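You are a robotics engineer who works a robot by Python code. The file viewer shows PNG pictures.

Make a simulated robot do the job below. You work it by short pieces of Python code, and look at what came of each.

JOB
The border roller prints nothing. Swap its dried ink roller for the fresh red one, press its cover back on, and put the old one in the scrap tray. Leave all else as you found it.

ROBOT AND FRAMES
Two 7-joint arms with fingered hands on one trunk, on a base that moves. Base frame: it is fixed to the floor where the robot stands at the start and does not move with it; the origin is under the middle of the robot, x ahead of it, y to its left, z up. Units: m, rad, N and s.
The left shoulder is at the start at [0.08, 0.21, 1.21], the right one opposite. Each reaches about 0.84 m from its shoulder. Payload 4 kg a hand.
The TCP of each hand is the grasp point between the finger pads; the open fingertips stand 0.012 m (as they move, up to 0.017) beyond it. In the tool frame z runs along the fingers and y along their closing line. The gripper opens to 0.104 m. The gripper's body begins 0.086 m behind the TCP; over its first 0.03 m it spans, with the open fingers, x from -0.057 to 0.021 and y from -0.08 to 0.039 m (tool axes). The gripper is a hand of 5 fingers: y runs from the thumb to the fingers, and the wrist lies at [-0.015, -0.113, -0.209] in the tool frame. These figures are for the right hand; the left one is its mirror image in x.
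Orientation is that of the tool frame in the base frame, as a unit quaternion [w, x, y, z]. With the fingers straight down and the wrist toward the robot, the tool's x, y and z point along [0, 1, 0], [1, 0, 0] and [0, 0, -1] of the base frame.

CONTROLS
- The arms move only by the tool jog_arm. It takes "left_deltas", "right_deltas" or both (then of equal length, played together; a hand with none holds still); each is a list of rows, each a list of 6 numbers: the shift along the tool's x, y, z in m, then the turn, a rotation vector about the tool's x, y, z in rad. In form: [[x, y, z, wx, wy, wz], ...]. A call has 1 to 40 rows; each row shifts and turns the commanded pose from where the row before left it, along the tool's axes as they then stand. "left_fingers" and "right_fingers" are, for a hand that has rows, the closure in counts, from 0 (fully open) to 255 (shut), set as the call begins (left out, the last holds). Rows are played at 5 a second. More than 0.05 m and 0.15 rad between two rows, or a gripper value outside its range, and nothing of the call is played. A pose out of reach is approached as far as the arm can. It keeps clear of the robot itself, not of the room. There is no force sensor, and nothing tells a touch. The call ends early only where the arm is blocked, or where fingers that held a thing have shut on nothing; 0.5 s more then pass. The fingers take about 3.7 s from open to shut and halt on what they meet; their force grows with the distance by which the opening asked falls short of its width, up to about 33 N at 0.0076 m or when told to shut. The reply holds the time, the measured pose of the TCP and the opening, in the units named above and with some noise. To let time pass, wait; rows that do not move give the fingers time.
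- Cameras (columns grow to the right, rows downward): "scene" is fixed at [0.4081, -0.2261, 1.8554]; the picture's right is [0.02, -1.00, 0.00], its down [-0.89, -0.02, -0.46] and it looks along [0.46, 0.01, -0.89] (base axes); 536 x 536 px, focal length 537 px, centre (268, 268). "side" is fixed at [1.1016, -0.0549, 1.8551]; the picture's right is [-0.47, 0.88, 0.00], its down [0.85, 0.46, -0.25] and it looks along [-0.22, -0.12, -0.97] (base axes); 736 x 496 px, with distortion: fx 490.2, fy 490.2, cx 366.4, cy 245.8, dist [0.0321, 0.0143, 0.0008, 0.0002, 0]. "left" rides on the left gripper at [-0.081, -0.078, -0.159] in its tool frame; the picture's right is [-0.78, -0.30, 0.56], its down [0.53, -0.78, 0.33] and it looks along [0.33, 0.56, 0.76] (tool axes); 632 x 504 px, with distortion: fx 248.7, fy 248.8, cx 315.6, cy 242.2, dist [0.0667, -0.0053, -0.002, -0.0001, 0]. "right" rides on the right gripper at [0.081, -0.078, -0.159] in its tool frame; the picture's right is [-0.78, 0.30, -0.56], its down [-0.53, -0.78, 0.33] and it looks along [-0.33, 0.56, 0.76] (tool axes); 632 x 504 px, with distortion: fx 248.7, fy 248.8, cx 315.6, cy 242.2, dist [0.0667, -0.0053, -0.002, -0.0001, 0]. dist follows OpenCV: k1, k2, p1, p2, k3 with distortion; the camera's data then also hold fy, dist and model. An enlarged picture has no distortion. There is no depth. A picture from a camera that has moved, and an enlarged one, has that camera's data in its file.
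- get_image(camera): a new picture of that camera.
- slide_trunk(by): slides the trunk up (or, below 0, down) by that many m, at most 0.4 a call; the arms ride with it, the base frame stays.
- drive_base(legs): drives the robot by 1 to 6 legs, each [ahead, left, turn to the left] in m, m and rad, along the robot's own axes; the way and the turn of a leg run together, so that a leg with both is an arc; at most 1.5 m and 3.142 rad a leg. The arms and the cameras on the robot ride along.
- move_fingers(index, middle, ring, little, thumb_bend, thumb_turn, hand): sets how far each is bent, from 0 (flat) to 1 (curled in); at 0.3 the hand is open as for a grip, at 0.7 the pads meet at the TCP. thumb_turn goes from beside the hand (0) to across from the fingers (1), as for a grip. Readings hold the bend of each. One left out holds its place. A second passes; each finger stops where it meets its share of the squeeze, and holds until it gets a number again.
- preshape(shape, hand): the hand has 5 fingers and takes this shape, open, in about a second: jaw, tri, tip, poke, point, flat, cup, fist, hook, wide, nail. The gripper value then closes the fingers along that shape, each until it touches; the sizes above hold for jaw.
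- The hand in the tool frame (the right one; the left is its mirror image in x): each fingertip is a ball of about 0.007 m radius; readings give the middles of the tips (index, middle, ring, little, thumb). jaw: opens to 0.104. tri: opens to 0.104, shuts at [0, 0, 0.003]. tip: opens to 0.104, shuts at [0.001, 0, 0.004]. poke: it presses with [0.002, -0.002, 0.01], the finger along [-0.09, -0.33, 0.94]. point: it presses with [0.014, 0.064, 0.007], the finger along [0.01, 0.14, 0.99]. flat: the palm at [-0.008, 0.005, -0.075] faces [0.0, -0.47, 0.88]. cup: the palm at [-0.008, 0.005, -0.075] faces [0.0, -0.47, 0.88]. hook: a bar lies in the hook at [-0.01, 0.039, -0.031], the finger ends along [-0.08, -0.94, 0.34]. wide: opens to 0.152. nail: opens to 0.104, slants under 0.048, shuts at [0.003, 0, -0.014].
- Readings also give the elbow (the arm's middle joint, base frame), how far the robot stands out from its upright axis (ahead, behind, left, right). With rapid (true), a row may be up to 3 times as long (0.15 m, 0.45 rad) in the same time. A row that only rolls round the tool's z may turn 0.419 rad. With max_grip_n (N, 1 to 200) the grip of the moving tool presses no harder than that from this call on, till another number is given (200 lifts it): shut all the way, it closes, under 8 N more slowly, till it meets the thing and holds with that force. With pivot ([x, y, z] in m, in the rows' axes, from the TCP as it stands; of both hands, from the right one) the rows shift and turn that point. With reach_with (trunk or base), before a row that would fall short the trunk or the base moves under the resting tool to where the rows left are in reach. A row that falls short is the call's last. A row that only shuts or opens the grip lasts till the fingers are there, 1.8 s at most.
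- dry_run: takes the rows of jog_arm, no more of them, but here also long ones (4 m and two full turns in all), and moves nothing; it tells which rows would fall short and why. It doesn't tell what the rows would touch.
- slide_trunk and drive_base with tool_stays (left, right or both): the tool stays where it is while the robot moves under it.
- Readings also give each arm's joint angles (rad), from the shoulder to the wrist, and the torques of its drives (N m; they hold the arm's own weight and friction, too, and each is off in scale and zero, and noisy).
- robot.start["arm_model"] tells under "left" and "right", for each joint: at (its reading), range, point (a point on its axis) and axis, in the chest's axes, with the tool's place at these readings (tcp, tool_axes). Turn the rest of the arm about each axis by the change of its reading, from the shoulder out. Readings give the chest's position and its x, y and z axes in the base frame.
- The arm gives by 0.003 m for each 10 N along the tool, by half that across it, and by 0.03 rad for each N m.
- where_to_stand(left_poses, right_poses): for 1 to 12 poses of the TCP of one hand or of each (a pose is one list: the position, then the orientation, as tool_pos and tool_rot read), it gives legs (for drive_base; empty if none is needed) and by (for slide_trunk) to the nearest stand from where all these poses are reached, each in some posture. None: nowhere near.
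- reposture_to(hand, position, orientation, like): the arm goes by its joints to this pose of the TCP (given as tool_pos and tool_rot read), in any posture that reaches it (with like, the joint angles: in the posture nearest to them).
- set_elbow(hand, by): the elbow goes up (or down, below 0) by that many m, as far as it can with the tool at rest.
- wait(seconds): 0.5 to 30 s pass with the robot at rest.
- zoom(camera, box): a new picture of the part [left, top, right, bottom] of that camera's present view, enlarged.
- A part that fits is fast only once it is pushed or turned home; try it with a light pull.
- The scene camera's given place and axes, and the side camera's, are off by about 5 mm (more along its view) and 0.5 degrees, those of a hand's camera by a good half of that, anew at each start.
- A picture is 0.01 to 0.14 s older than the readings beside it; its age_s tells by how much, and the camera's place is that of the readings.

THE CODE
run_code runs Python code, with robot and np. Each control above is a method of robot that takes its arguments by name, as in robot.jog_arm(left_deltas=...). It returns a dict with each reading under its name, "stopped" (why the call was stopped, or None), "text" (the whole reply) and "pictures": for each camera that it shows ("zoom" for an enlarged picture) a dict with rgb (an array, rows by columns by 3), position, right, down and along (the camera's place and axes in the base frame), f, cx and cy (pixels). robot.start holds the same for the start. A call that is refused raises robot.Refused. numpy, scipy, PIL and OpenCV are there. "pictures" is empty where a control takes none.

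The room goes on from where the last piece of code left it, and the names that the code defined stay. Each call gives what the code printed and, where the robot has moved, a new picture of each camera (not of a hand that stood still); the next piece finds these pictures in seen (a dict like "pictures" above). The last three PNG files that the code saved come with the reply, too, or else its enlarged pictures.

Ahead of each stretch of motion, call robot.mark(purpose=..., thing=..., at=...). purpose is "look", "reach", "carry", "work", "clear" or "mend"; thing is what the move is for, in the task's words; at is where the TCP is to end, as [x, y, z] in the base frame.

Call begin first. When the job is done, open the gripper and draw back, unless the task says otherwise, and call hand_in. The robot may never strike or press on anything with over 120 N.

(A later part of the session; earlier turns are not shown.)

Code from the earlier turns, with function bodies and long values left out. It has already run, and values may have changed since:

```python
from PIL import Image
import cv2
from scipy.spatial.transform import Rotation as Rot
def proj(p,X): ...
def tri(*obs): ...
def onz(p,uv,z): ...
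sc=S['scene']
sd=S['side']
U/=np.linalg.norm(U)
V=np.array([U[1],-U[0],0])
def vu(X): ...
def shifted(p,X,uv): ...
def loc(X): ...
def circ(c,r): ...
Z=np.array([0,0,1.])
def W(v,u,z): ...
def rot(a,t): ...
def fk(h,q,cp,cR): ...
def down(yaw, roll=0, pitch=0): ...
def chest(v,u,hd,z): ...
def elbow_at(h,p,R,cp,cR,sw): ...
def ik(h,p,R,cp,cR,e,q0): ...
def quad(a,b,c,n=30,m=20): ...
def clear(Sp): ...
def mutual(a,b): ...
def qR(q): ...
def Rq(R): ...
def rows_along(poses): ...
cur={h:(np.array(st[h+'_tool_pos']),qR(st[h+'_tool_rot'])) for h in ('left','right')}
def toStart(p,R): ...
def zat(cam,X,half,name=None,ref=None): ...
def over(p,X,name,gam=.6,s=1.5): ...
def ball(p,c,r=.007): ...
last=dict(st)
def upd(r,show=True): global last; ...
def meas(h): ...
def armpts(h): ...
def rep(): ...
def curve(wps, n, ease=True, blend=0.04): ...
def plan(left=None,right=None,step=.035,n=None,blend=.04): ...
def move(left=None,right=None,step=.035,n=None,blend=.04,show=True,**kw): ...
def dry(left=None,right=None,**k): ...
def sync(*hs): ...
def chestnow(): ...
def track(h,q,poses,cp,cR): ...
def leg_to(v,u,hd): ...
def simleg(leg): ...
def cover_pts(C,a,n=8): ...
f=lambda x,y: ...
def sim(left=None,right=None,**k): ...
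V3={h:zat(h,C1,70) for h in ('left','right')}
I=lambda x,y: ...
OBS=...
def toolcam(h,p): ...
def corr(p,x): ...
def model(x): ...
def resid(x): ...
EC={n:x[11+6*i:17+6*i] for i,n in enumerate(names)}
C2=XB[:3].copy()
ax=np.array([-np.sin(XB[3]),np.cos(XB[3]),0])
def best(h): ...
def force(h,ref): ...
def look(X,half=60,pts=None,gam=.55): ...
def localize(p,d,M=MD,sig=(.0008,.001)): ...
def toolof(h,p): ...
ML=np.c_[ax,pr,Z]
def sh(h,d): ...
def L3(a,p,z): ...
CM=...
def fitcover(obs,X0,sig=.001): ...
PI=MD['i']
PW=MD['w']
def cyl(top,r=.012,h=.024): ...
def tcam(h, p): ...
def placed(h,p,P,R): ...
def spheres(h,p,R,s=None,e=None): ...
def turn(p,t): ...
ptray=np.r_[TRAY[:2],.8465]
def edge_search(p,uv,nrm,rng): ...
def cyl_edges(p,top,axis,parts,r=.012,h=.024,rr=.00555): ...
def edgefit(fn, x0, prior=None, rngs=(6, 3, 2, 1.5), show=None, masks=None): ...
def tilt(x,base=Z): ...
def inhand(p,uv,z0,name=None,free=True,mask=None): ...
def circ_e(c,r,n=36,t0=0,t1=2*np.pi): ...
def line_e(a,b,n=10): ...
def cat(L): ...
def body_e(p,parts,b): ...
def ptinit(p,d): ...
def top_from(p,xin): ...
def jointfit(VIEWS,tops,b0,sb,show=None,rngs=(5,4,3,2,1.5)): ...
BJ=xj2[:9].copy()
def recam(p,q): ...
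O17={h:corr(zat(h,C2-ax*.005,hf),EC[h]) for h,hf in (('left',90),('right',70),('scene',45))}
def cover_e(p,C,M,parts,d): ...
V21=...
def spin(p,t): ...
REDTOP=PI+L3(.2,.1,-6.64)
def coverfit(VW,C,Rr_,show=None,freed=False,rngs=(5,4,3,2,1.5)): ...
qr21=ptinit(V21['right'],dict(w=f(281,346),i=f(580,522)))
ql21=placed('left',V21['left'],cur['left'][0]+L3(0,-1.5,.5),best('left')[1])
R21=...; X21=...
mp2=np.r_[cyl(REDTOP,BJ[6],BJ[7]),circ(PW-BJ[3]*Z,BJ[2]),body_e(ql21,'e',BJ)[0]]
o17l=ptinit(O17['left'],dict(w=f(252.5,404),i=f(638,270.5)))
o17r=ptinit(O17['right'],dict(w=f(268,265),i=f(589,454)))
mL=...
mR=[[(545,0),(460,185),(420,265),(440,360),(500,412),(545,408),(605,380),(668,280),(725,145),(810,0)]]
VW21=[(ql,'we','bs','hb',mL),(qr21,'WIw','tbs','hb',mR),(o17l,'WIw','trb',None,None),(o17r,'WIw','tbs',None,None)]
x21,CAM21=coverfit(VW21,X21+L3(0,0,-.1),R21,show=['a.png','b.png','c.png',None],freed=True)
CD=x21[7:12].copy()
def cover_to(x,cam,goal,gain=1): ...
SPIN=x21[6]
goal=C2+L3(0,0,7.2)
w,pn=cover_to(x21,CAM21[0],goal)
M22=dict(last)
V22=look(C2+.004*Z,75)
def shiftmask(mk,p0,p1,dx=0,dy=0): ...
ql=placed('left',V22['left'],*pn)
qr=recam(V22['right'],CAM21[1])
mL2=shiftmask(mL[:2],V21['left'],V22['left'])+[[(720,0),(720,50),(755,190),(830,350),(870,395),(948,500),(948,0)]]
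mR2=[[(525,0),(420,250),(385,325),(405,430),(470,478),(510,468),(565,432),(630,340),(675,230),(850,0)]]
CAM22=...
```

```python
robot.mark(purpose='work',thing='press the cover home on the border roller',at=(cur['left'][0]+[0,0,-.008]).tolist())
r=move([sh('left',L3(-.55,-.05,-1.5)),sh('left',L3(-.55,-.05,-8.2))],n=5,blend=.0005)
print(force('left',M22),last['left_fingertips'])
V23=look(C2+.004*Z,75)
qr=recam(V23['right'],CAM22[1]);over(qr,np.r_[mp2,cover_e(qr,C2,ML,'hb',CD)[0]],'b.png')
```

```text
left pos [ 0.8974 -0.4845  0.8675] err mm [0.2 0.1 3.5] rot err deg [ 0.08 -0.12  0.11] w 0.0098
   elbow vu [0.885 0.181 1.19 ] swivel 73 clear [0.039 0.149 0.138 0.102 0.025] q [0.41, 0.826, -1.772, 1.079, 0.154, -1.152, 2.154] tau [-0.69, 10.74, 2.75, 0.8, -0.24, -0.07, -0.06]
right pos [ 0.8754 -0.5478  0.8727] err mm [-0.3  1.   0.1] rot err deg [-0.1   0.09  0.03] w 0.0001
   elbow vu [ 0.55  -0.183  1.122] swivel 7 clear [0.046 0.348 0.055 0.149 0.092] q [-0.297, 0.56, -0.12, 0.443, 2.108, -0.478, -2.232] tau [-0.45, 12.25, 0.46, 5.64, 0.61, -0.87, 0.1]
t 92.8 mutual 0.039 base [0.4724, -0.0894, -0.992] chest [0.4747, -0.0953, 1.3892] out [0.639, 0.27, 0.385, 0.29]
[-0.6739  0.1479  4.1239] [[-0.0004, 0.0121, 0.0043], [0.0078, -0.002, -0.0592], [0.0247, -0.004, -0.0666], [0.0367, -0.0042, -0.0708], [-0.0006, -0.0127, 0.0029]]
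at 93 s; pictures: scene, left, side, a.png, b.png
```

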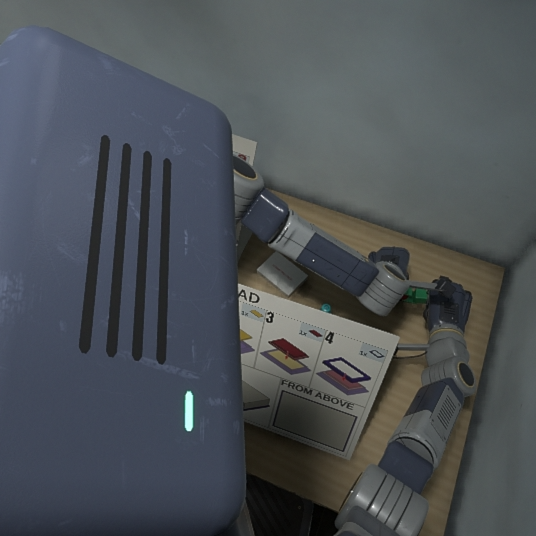

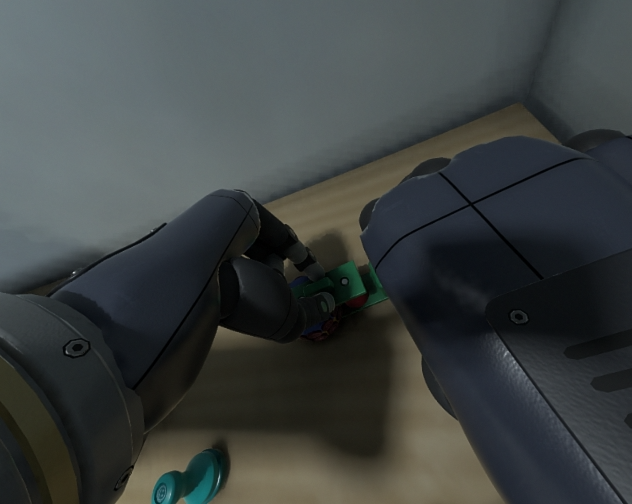

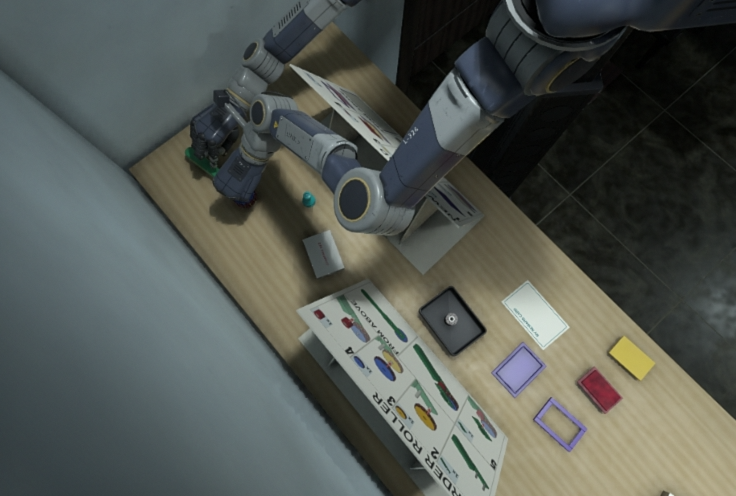

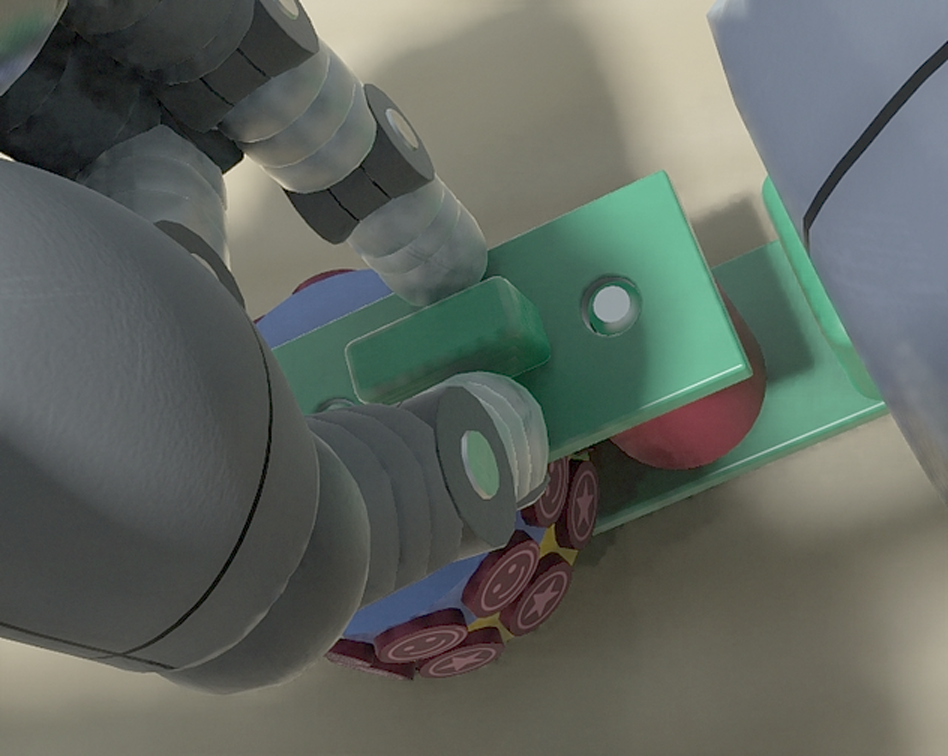

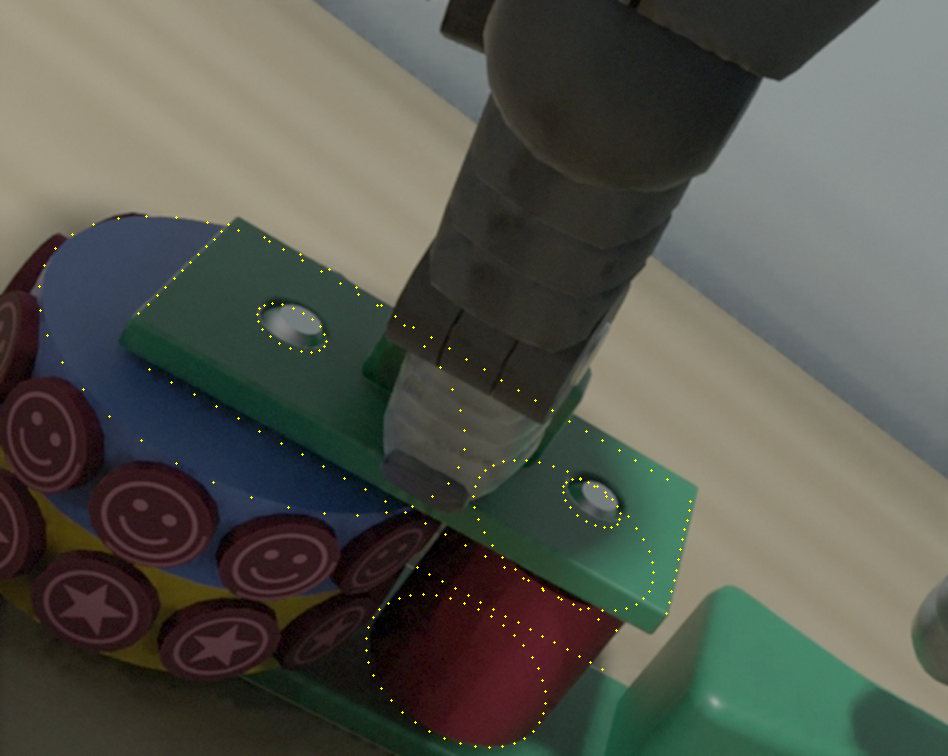

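```python
r=move([sh('left',L3(0,0,-3.5))],n=3,max_grip_n=12)
print(force('left',M22),last['left_fingertips'])
V24=look(C2+.004*Z,75)
qr=recam(V24['right'],CAM22[1]);over(qr,np.r_[mp2,cover_e(qr,C2,ML,'hb',CD)[0]],'b.png')
def seatfit(q,mask,z0=0,show=None,cy='bs'):
    # height and tilt of the cover against the pins, one view; sideways it is held by the pins
    def fn(x):
        p=corr(q,np.r_[x[6:9],x[9:12]]);M=Rot.from_rotvec(x[3:6]).as_matrix()@ML
        if 'v' not in cache:
            X,T=cat([body_e(p,'w',BJ),cyl_edges(p,REDTOP,Z,cy,*BJ[6:9])]);hull=cv2.convexHull(proj(p,C2+np.array(list(CM.values()))*[1.04,1.15,1.3]@M.T).astype(np.float32))
            ok=np.array([cv2.pointPolygonTest(hull,(float(a),float(b)),False)<0 for a,b in proj(p,X)]);cache['v']=(X[ok],T[ok])
        return [(p,*cat([cache['v'],body_e(p,'WI',BJ),cover_e(p,C2+ML@x[:3],M,'hb',CD)]))]
    cache={}
    x,sd_,m=edgefit(fn,np.r_[0,0,z0,np.zeros(9)],lambda x:np.r_[x[:2]/3e-5,x[5]/.001,x[6:9]/.001,x[9:]/.002],rngs=(4,3,2,1.5),show=[show],masks=[mask])
    print('cover over seat mm',(x[:3]*1e3).round(2),'rot',np.degrees(ML.T@x[3:6]).round(2),(x[6:]*1e3).round(1));return x
mR3=[[(485,0),(385,310),(360,375),(375,470),(440,518),(480,505),(535,470),(597,378),(650,280),(890,0)]]
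seatfit(recam(V23['right'],CAM22[1]),mR3,.0005);seatfit(qr,shiftmask(mR3,V23['right'],V24['right'],-5,8),.0002,'c.png')
seatfit(localize(corr(V3['right'],EC['right']),OBS[7][2]),None)
```

```text
left pos [ 0.8968 -0.4828  0.8662] err mm [-0.4  1.8  5.7] rot err deg [ 0.17 -0.22  0.19] w 0.0095
   elbow vu [0.88  0.18  1.188] swivel 72 clear [0.038 0.152 0.14  0.103 0.024] q [0.407, 0.824, -1.766, 1.07, 0.154, -1.145, 2.152] tau [-1.07, 8.02, 1.67, 0.3, 0.2, 0.13, -0.02]
right pos [ 0.8753 -0.5475  0.8739] err mm [-0.4  1.3  1.3] rot err deg [-0.1   0.09  0.03] w 0.0001
   elbow vu [ 0.551 -0.179  1.128] swivel 4 clear [0.045 0.348 0.055 0.149 0.093] q [-0.297, 0.56, -0.119, 0.442, 2.108, -0.48, -2.234] tau [-0.52, 12.18, 0.56, 5.93, 0.67, -0.88, 0.06]
t 93.5 mutual 0.041 base [0.4724, -0.0894, -0.992] chest [0.4728, -0.0945, 1.3902] out [0.639, 0.27, 0.384, 0.29]
[-0.4753  0.9828  9.2822] [[-0.0004, 0.0121, 0.0043], [0.0078, -0.002, -0.0592], [0.0247, -0.004, -0.0666], [0.0367, -0.0042, -0.0708], [0.0007, -0.0134, 0.003]]
cover over seat mm [0.05 0.02 0.76] rot [ 0.   -0.53  0.02] [ 0.2  0.5 -0.4  1.6 -1.7  1.7]
cover over seat mm [-0.05  0.01  0.18] rot [ 0.74  0.32 -0.01] [ 0.7 -0.6 -1.1 -3.9 -1.4  2.4]
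loc [-0.4 -0.3 -0.8 -0.  -0.2  0.5] [-0.6  0.2 -0.1  0.  -0.8 -0.6  1.3 -1.   0.7 -0.5 -0.7  1.9]
cover over seat mm [0.02 0.01 0.05] rot [1.   0.07 0.04] [ 0.   0.6  0.3  2.2 -1.1  0.4]
at 94 s; pictures: scene, side, a.png, b.png, c.png
```

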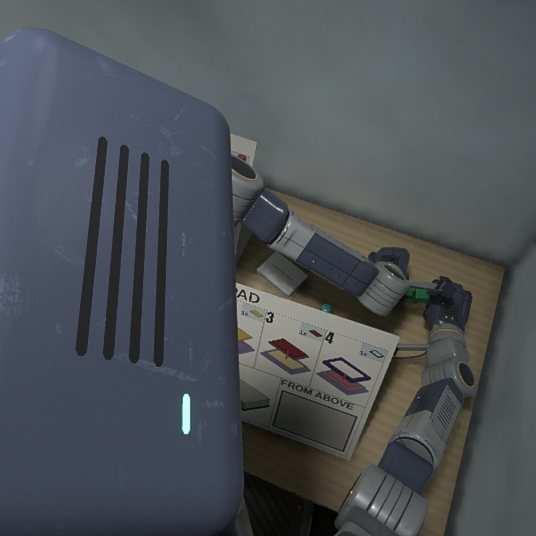

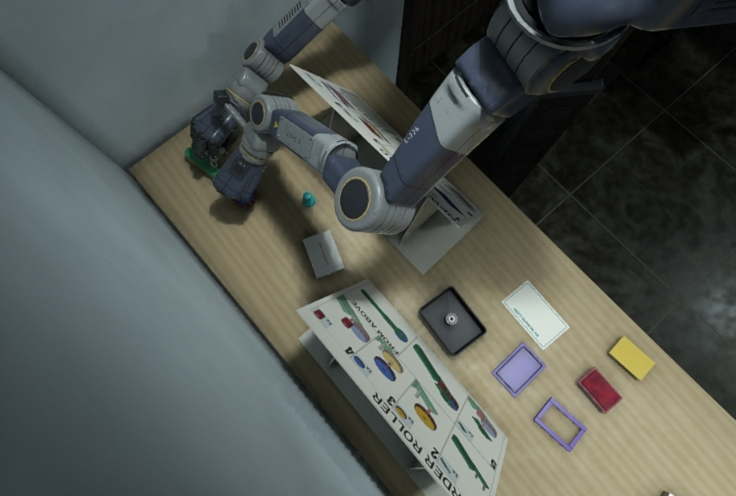

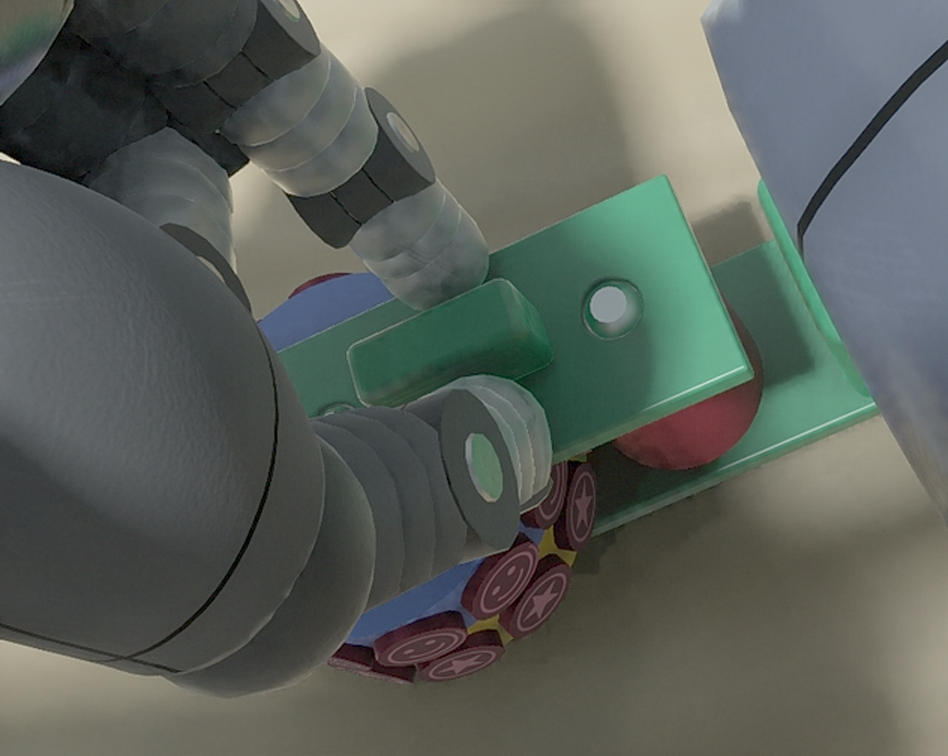

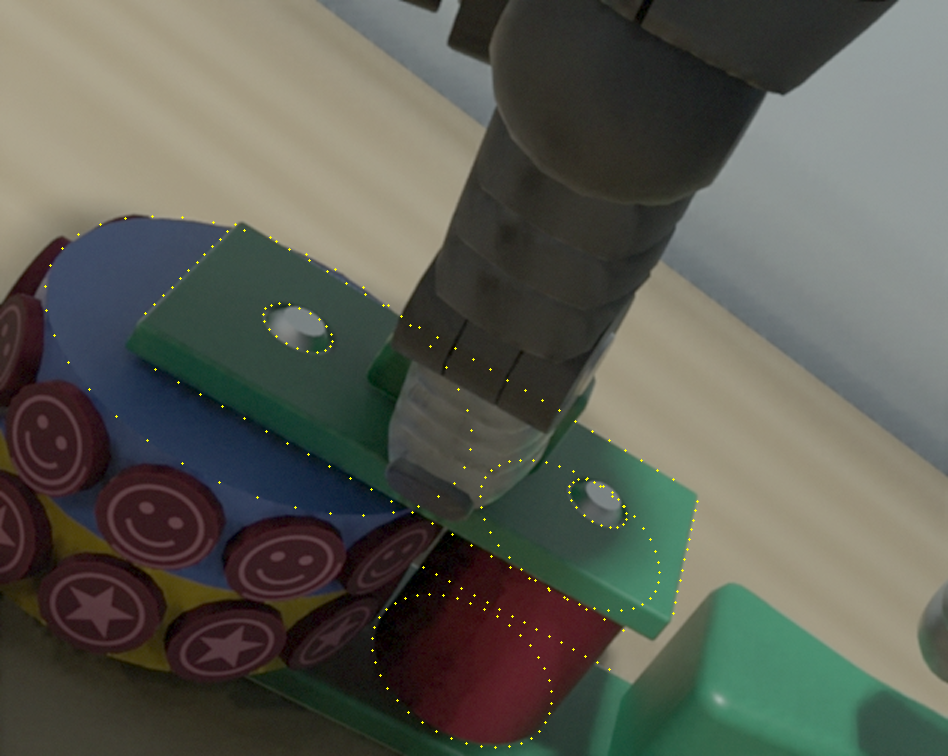

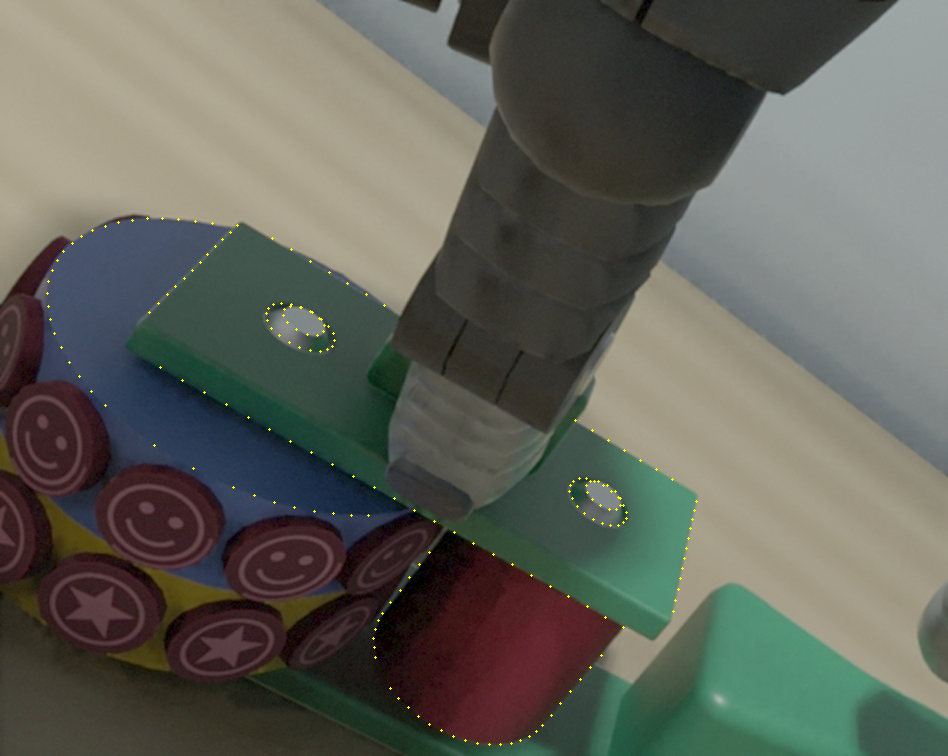

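```python
r=move([sh('left',L3(0,0,-2.5))],n=2,show=False);print(force('left',M22),last['left_tool_pos'])
V25=look(C2+.004*Z,75);qr=recam(V25['right'],CAM22[1]);seatfit(qr,shiftmask(mR3,V23['right'],V25['right'],-5,8),.0001,'c.png')
robot.mark(purpose='work',thing='try the cover with a light pull',at=(cur['left'][0]+[0,0,.011]).tolist())
r=move([sh('left',L3(0,0,11.5))],n=5);print(force('left',M22),last['left_fingertips'])
V26=look(C2+.004*Z,75)
qr=recam(V26['right'],CAM22[1]);over(qr,np.r_[mp2,cover_e(qr,C2,ML,'hb',CD)[0]],'b.png')
```

```text
[-0.6042  1.4712 13.2179] [0.8968, -0.4828, 0.8661]
cover over seat mm [-0.05  0.01  0.18] rot [ 0.51  0.29 -0.01] [ 0.7 -0.6 -1.8 -2.2 -1.1  2.4]
left pos [ 0.8961 -0.4837  0.8709] err mm [-1.1  0.9  1.4] rot err deg [ 0.08 -0.12  0.11] w 0.0098
   elbow vu [0.882 0.18  1.192] swivel 72 clear [0.036 0.153 0.138 0.103 0.028] q [0.412, 0.838, -1.778, 1.091, 0.168, -1.161, 2.155] tau [-0.35, 13.47, 3.99, 1.37, -0.46, -0.13, 0.08]
right pos [ 0.8768 -0.5478  0.8721] err mm [ 1.1  1.  -0.5] rot err deg [-0.1   0.09  0.03] w 0.0001
   elbow vu [ 0.547 -0.187  1.124] swivel 9 clear [0.046 0.347 0.055 0.147 0.091] q [-0.297, 0.559, -0.119, 0.443, 2.108, -0.478, -2.234] tau [-0.11, 12.18, 0.62, 5.52, 0.63, -0.86, 0.01]
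t 95.4 mutual 0.04 base [0.4724, -0.0894, -0.992] chest [0.474, -0.0956, 1.3896] out [0.639, 0.27, 0.386, 0.29]
[-0.6395  0.0196 -0.2085] [[-0.0004, 0.0121, 0.0043], [0.0078, -0.002, -0.0592], [0.0247, -0.004, -0.0666], [0.0367, -0.0042, -0.0708], [0.0007, -0.0134, 0.003]]
at 95 s; pictures: scene, left, side, c.png, a.png, b.png
```

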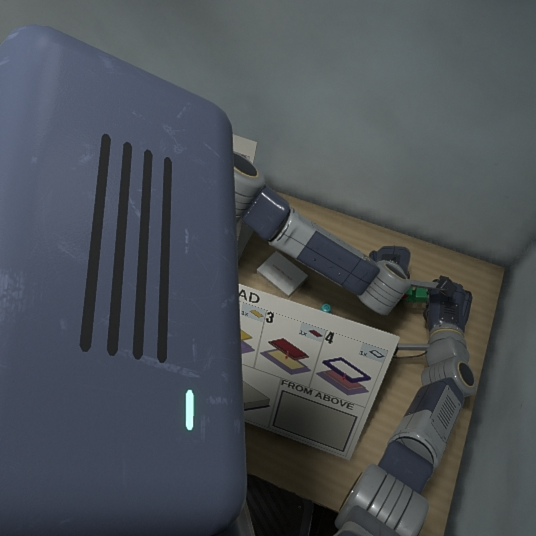

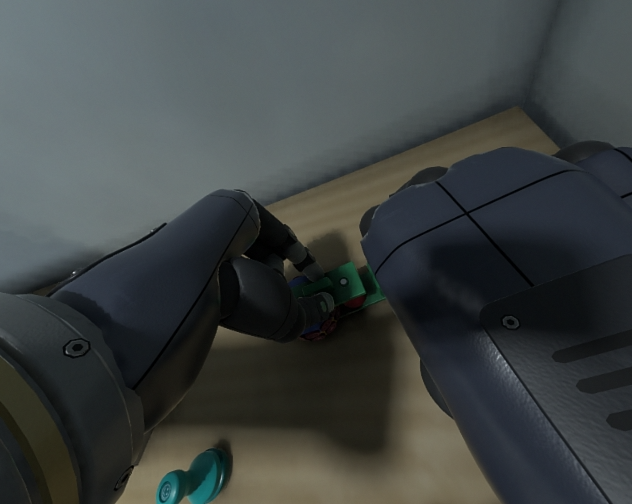

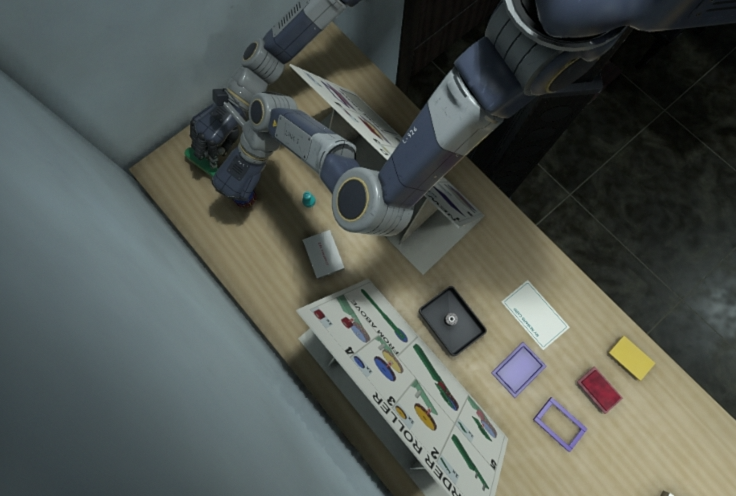

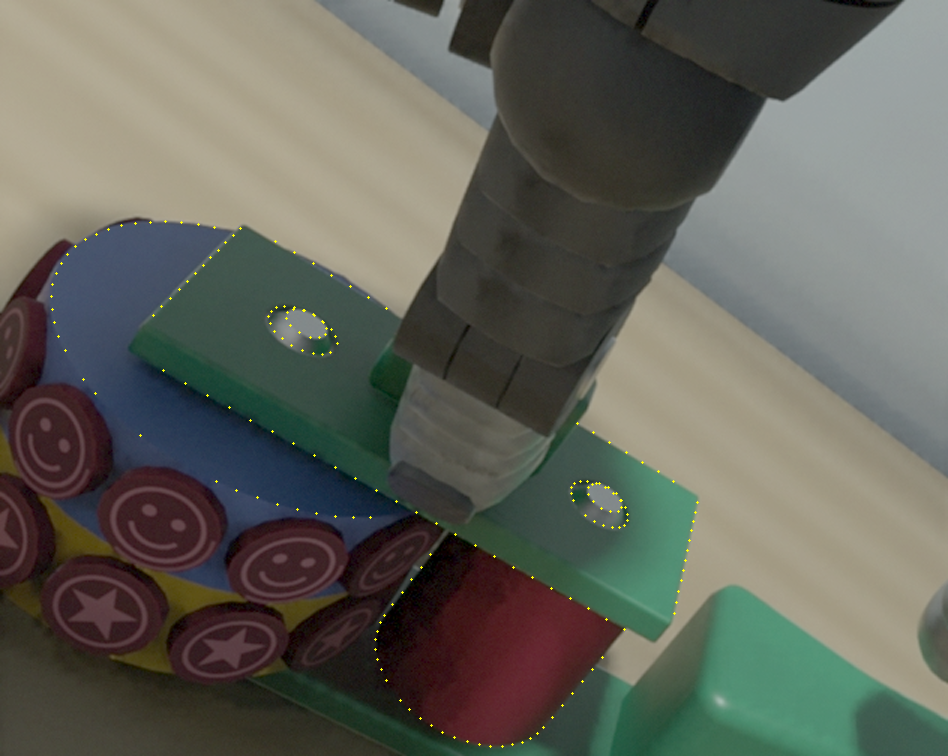

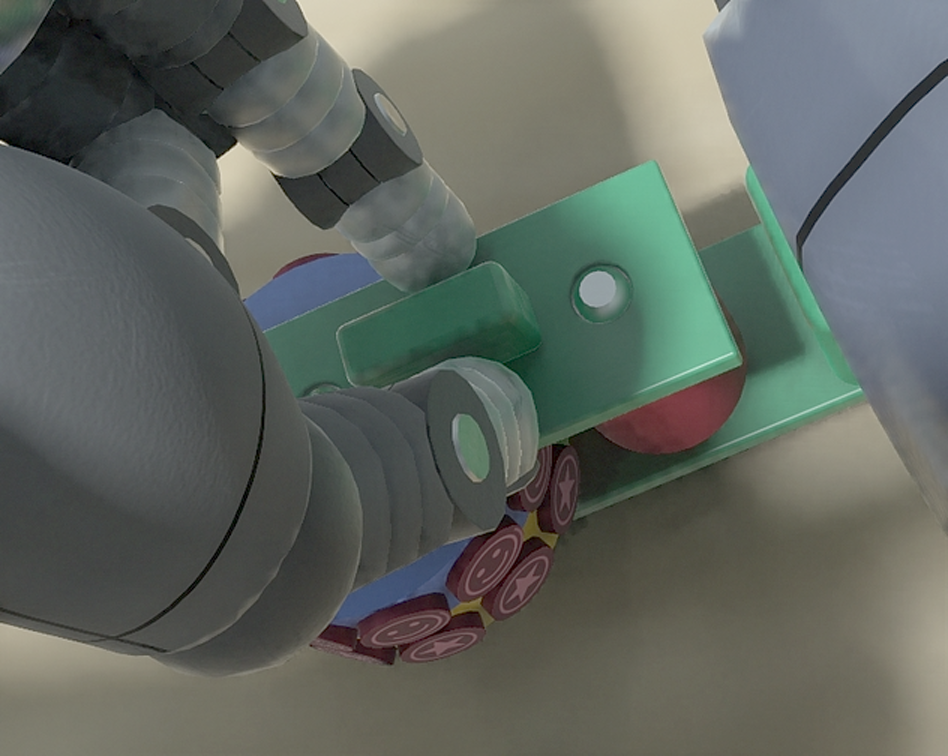

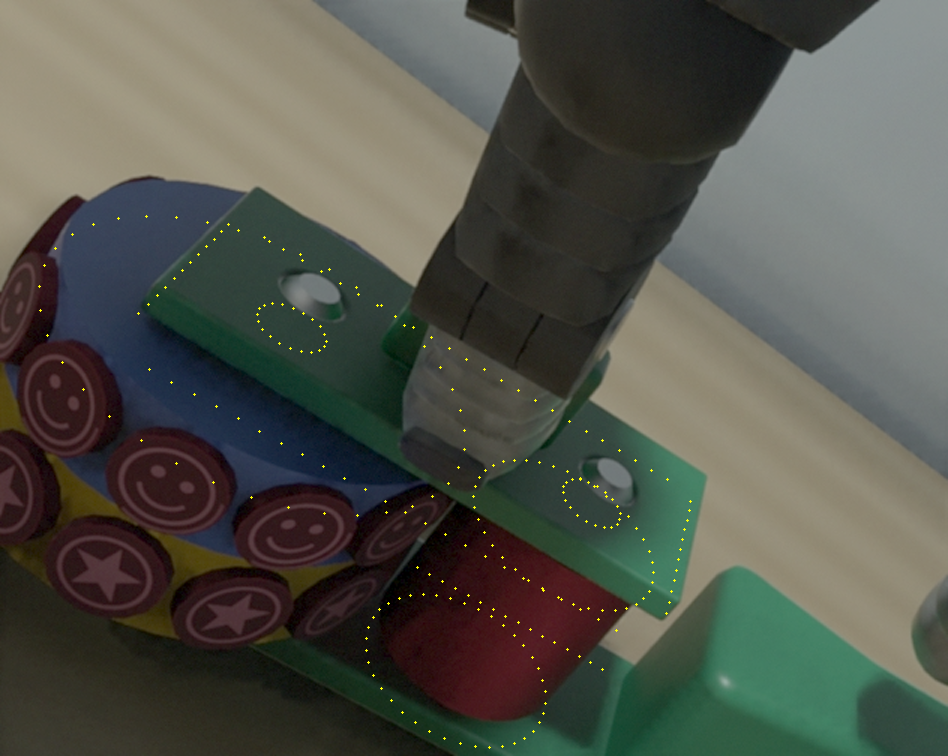

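```python
r=move([sh('left',L3(0,0,-4.5))],n=3,show=False);print(force('left',M22))
endL=(W(1.0,-.02,1.13),down(-20,-8));endR=(W(1.0,-.185,1.12),down(-12,0,25))
robot.mark(purpose='clear',thing='border roller',at=endL[0].tolist())
r=move([cur['left']],n=1,left_fingers=185,show=False);print(last['left_gripper_width'])
V27=look(C2+.004*Z,75);over(V27['right'],None,'c.png')
wl=[sh('left',[0,0,.06]),endL];wr=[(cur['right'][0]+[0,0,.095]+.008*V-.004*U,down(-10,0,24)),endR]
sim(wl,wr,step=.03,blend=.03)
C,_=plan(wl,wr,step=.03,blend=.03)
ok=min(mutual(spheres('left',*a),spheres('right',*b)) for a,b in zip(C['left'],C['right']))>.02 and min(clear(spheres('right',*b)).min() for b in C['right'])>.02
if ok and last['left_gripper_width']>.018:
    r=move(wl,wr,step=.03,blend=.03,left_fingers=0)
    F={h:corr(zat(h,C2-ax*.01,hf),EC[h]) for h,hf in (('left',53),('right',53),('scene',50))}
    over(F['right'],None,'a.png');over(F['scene'],None,'b.png')
```

```text
[-1.1965  0.0205  1.6011]
0.0282
left n 13 clear [0.035 0.143 0.137 0.102 0.022] sw 76 q [ 0.94  1.27 -1.6   1.98  0.63 -1.59  1.68] margin [0.93 0.89 0.79 0.59 2.23 0.41 0.84]
right n 13 clear [0.038 0.348 0.035 0.128 0.092] sw 27 q [ 0.12  0.66 -0.76  1.43  0.57 -0.83 -0.1 ] margin [1.58 1.5  1.71 0.39 0.75 1.18 0.77]
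mutual [0.04  0.04  0.042 0.038 0.035 0.037 0.047 0.047 0.049 0.052 0.056 0.06  0.063 0.064]
left pos [ 0.9269 -0.3781  1.1306] err mm [1.  0.3 0.6] rot err deg [-0.17  0.04 -0.08] w 0.0916
   elbow vu [0.926 0.32  1.306] swivel 77 clear [0.174 0.192 0.249 0.109 0.289] q [0.951, 1.281, -1.607, 1.991, 0.63, -1.59, 1.682] tau [-0.76, 11.65, 4.34, 0.54, -0.44, 0.08, 0.09]
right pos [ 0.8663 -0.532   1.1207] err mm [-0.2  0.3  0.7] rot err deg [-0.27  0.38 -0.1 ] w 0.0001
   elbow vu [ 0.537 -0.248  1.142] swivel 23 clear [0.131 0.391 0.047 0.151 0.252] q [0.063, 0.628, -0.668, 1.443, 0.548, -0.855, -0.154] tau [0.09, 10.61, 2.38, 5.79, 0.19, 1.28, 0.06]
t 100.9 mutual 0.066 base [0.4724, -0.0894, -0.992] chest [0.4739, -0.095, 1.3909] out [0.624, 0.27, 0.527, 0.298]
at 101 s; pictures: scene, right, left, side, c.png, a.png, b.png
```

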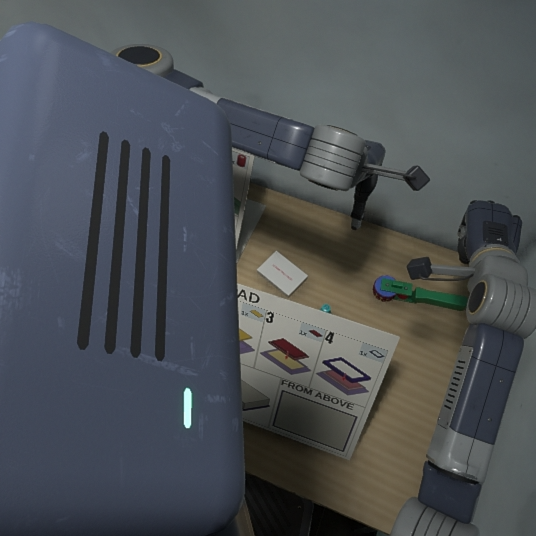

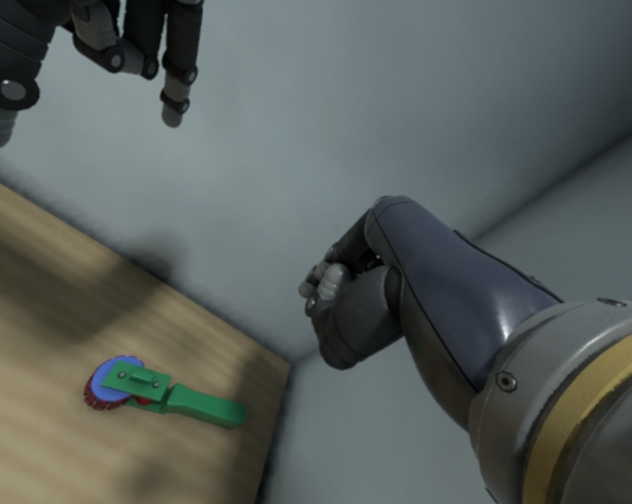

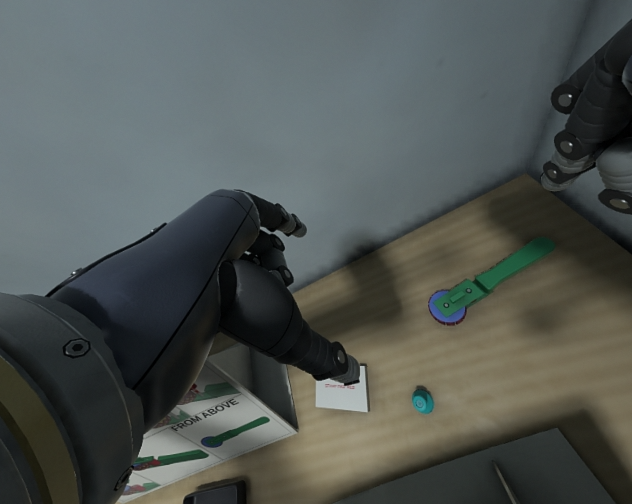

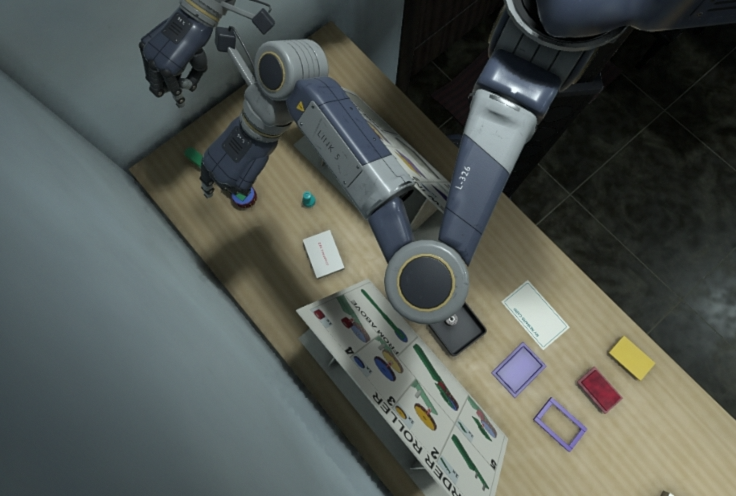

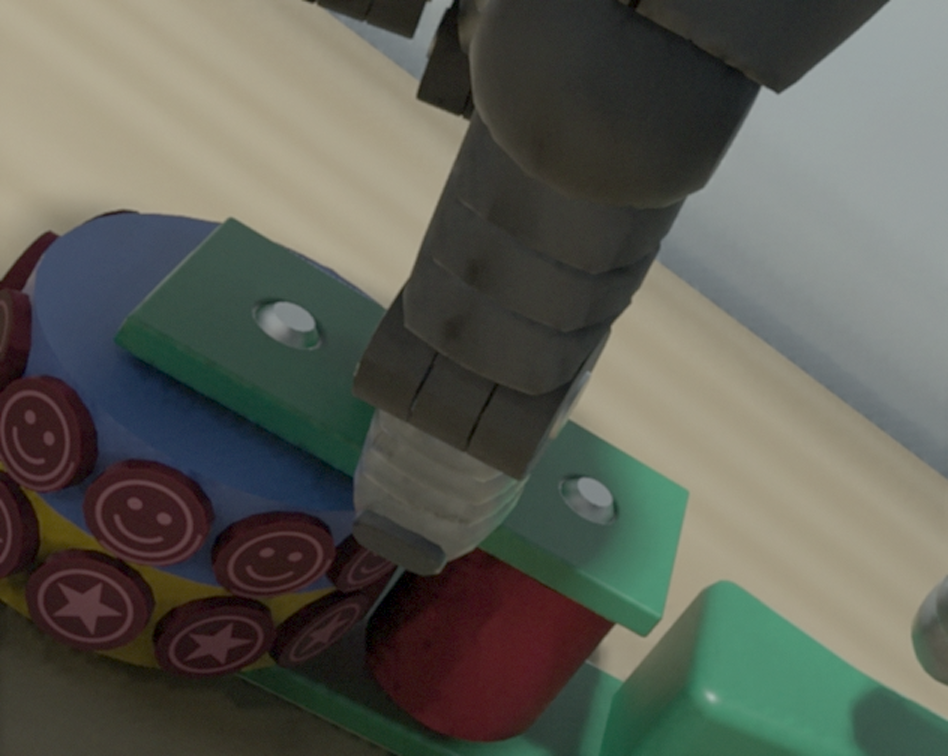

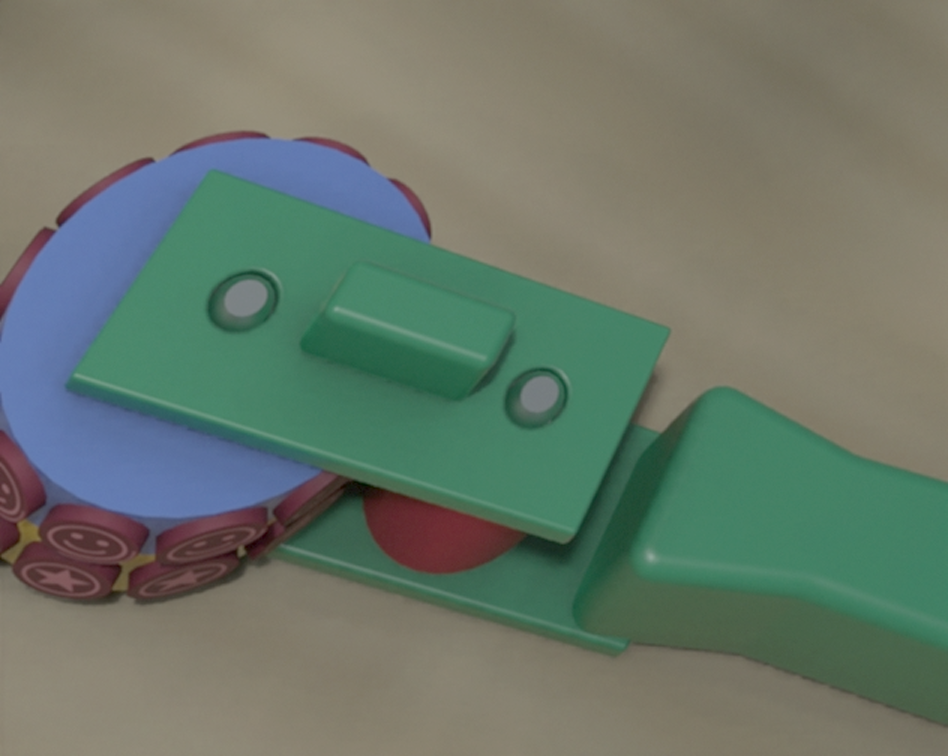

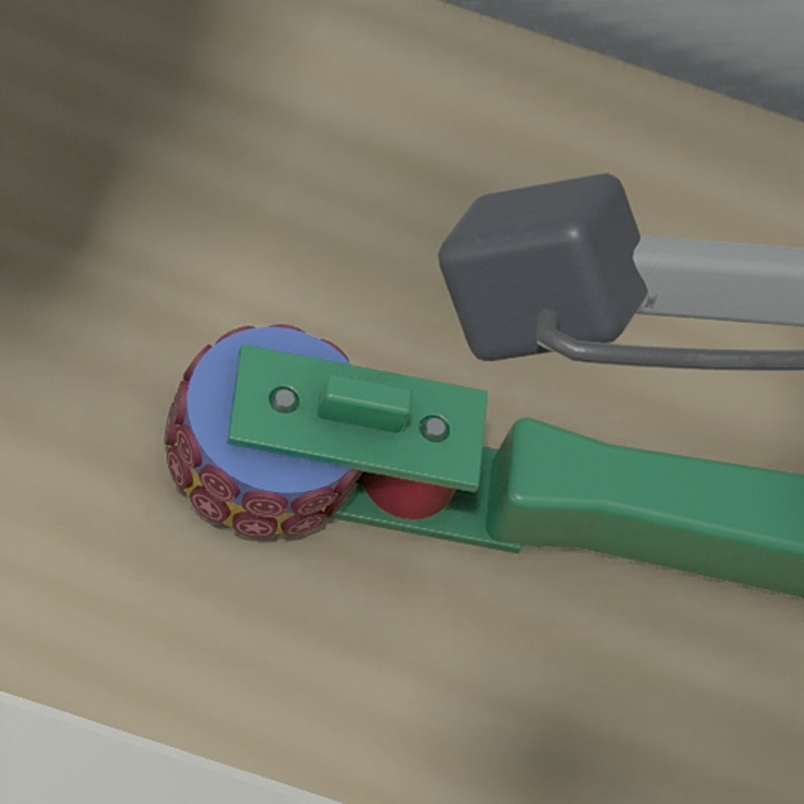

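```python
robot.mark(purpose='clear',thing='border roller (open the right hand)',at=cur['right'][0].tolist())
upd(robot.preshape(shape='jaw',hand='right'),False);print(last['left_gripper_width'],last['right_gripper_width'])
seatfit(ptinit(recam(V27['right'],CAM22[1]),dict(w=f(292,316),i=f(594,492))),[[(470,0),(350,370),(345,530),(425,580),(530,490),(620,320),(890,0)]],.0001)
print('pins now',onz(F['scene'],f(284,398),PW[2])-PW,onz(F['scene'],f(434,427),PI[2])-PI)
now=robot.get_image(camera='side')['pictures']['side'];nowc=robot.get_image(camera='scene')['pictures']['scene']
Image.fromarray(np.clip(3*np.abs(now['rgb'].astype(int)-sd['rgb']),0,255).astype(np.uint8)).save('a.png')
Image.fromarray(np.clip(3*np.abs(nowc['rgb'].astype(int)-sc['rgb']),0,255).astype(np.uint8)).save('b.png')
over(zat('side',ptray,62),None,'c.png',s=1)
```

```text
0.0916 0.0953
loc [ 0.5  0.4 -0.  -0.   0.   0. ] [ 0.2 -0.4 -0.1  0.4]
cover over seat mm [-0.05  0.01  0.18] rot [ 0.77  0.24 -0.01] [ 0.2 -0.5 -0.4 -3.7 -1.   1.8]
pins now [ 0.0007 -0.0005  0.    ] [ 0.0012 -0.0004  0.    ]
at 103 s; pictures: scene, right, side, a.png, b.png, c.png
```

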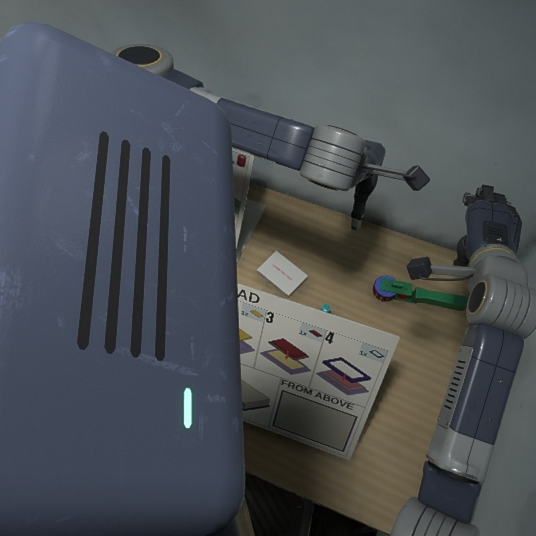

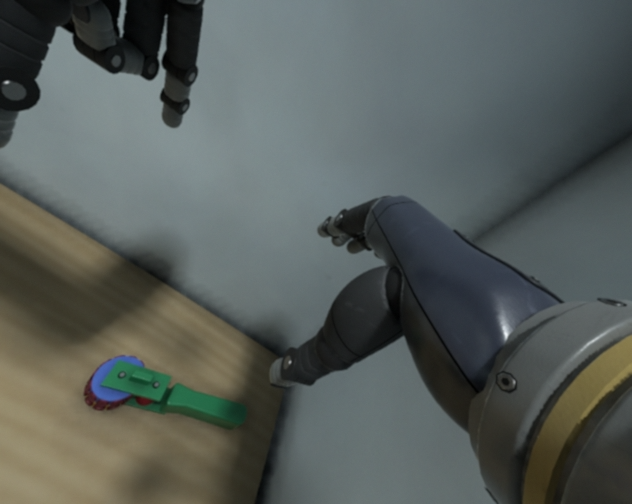

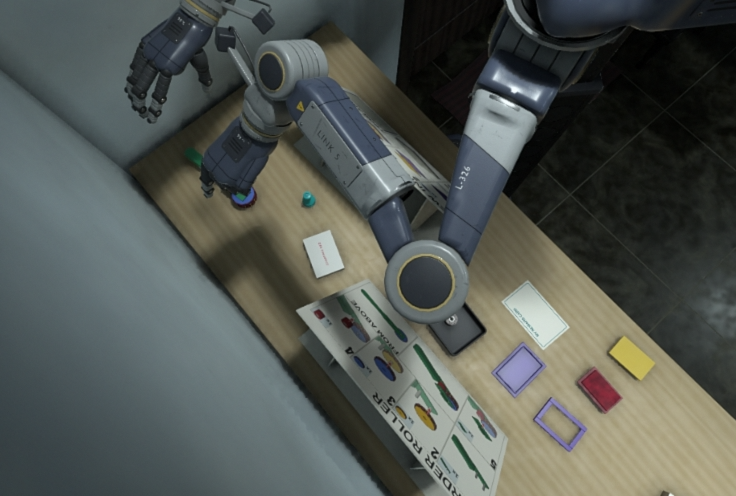

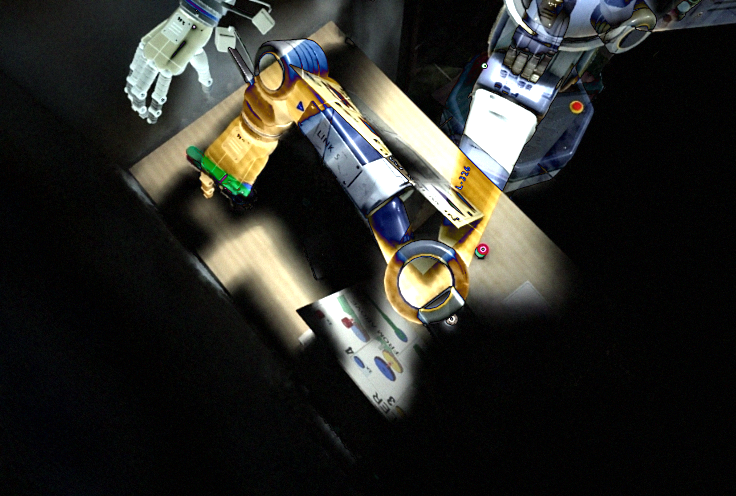

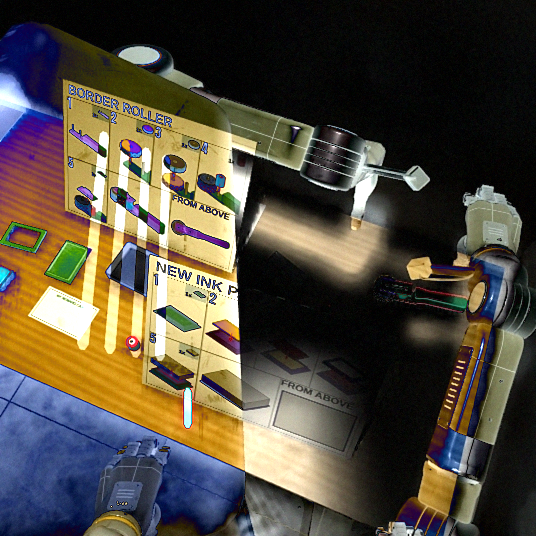

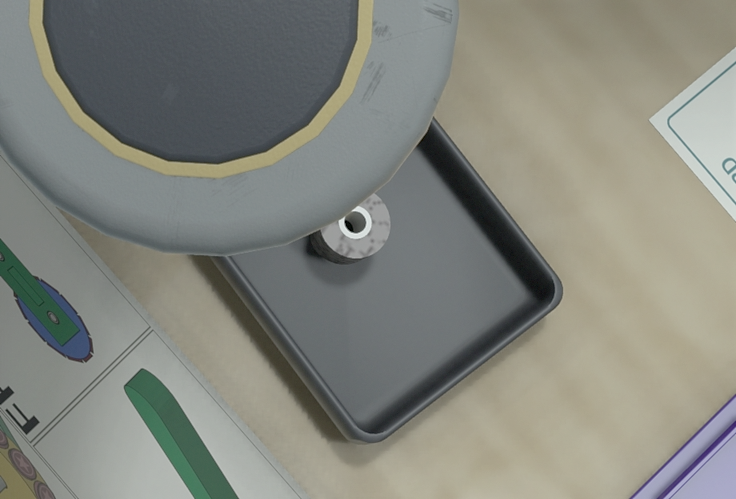

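Request:
hand_in()

```text
Handed in.
```

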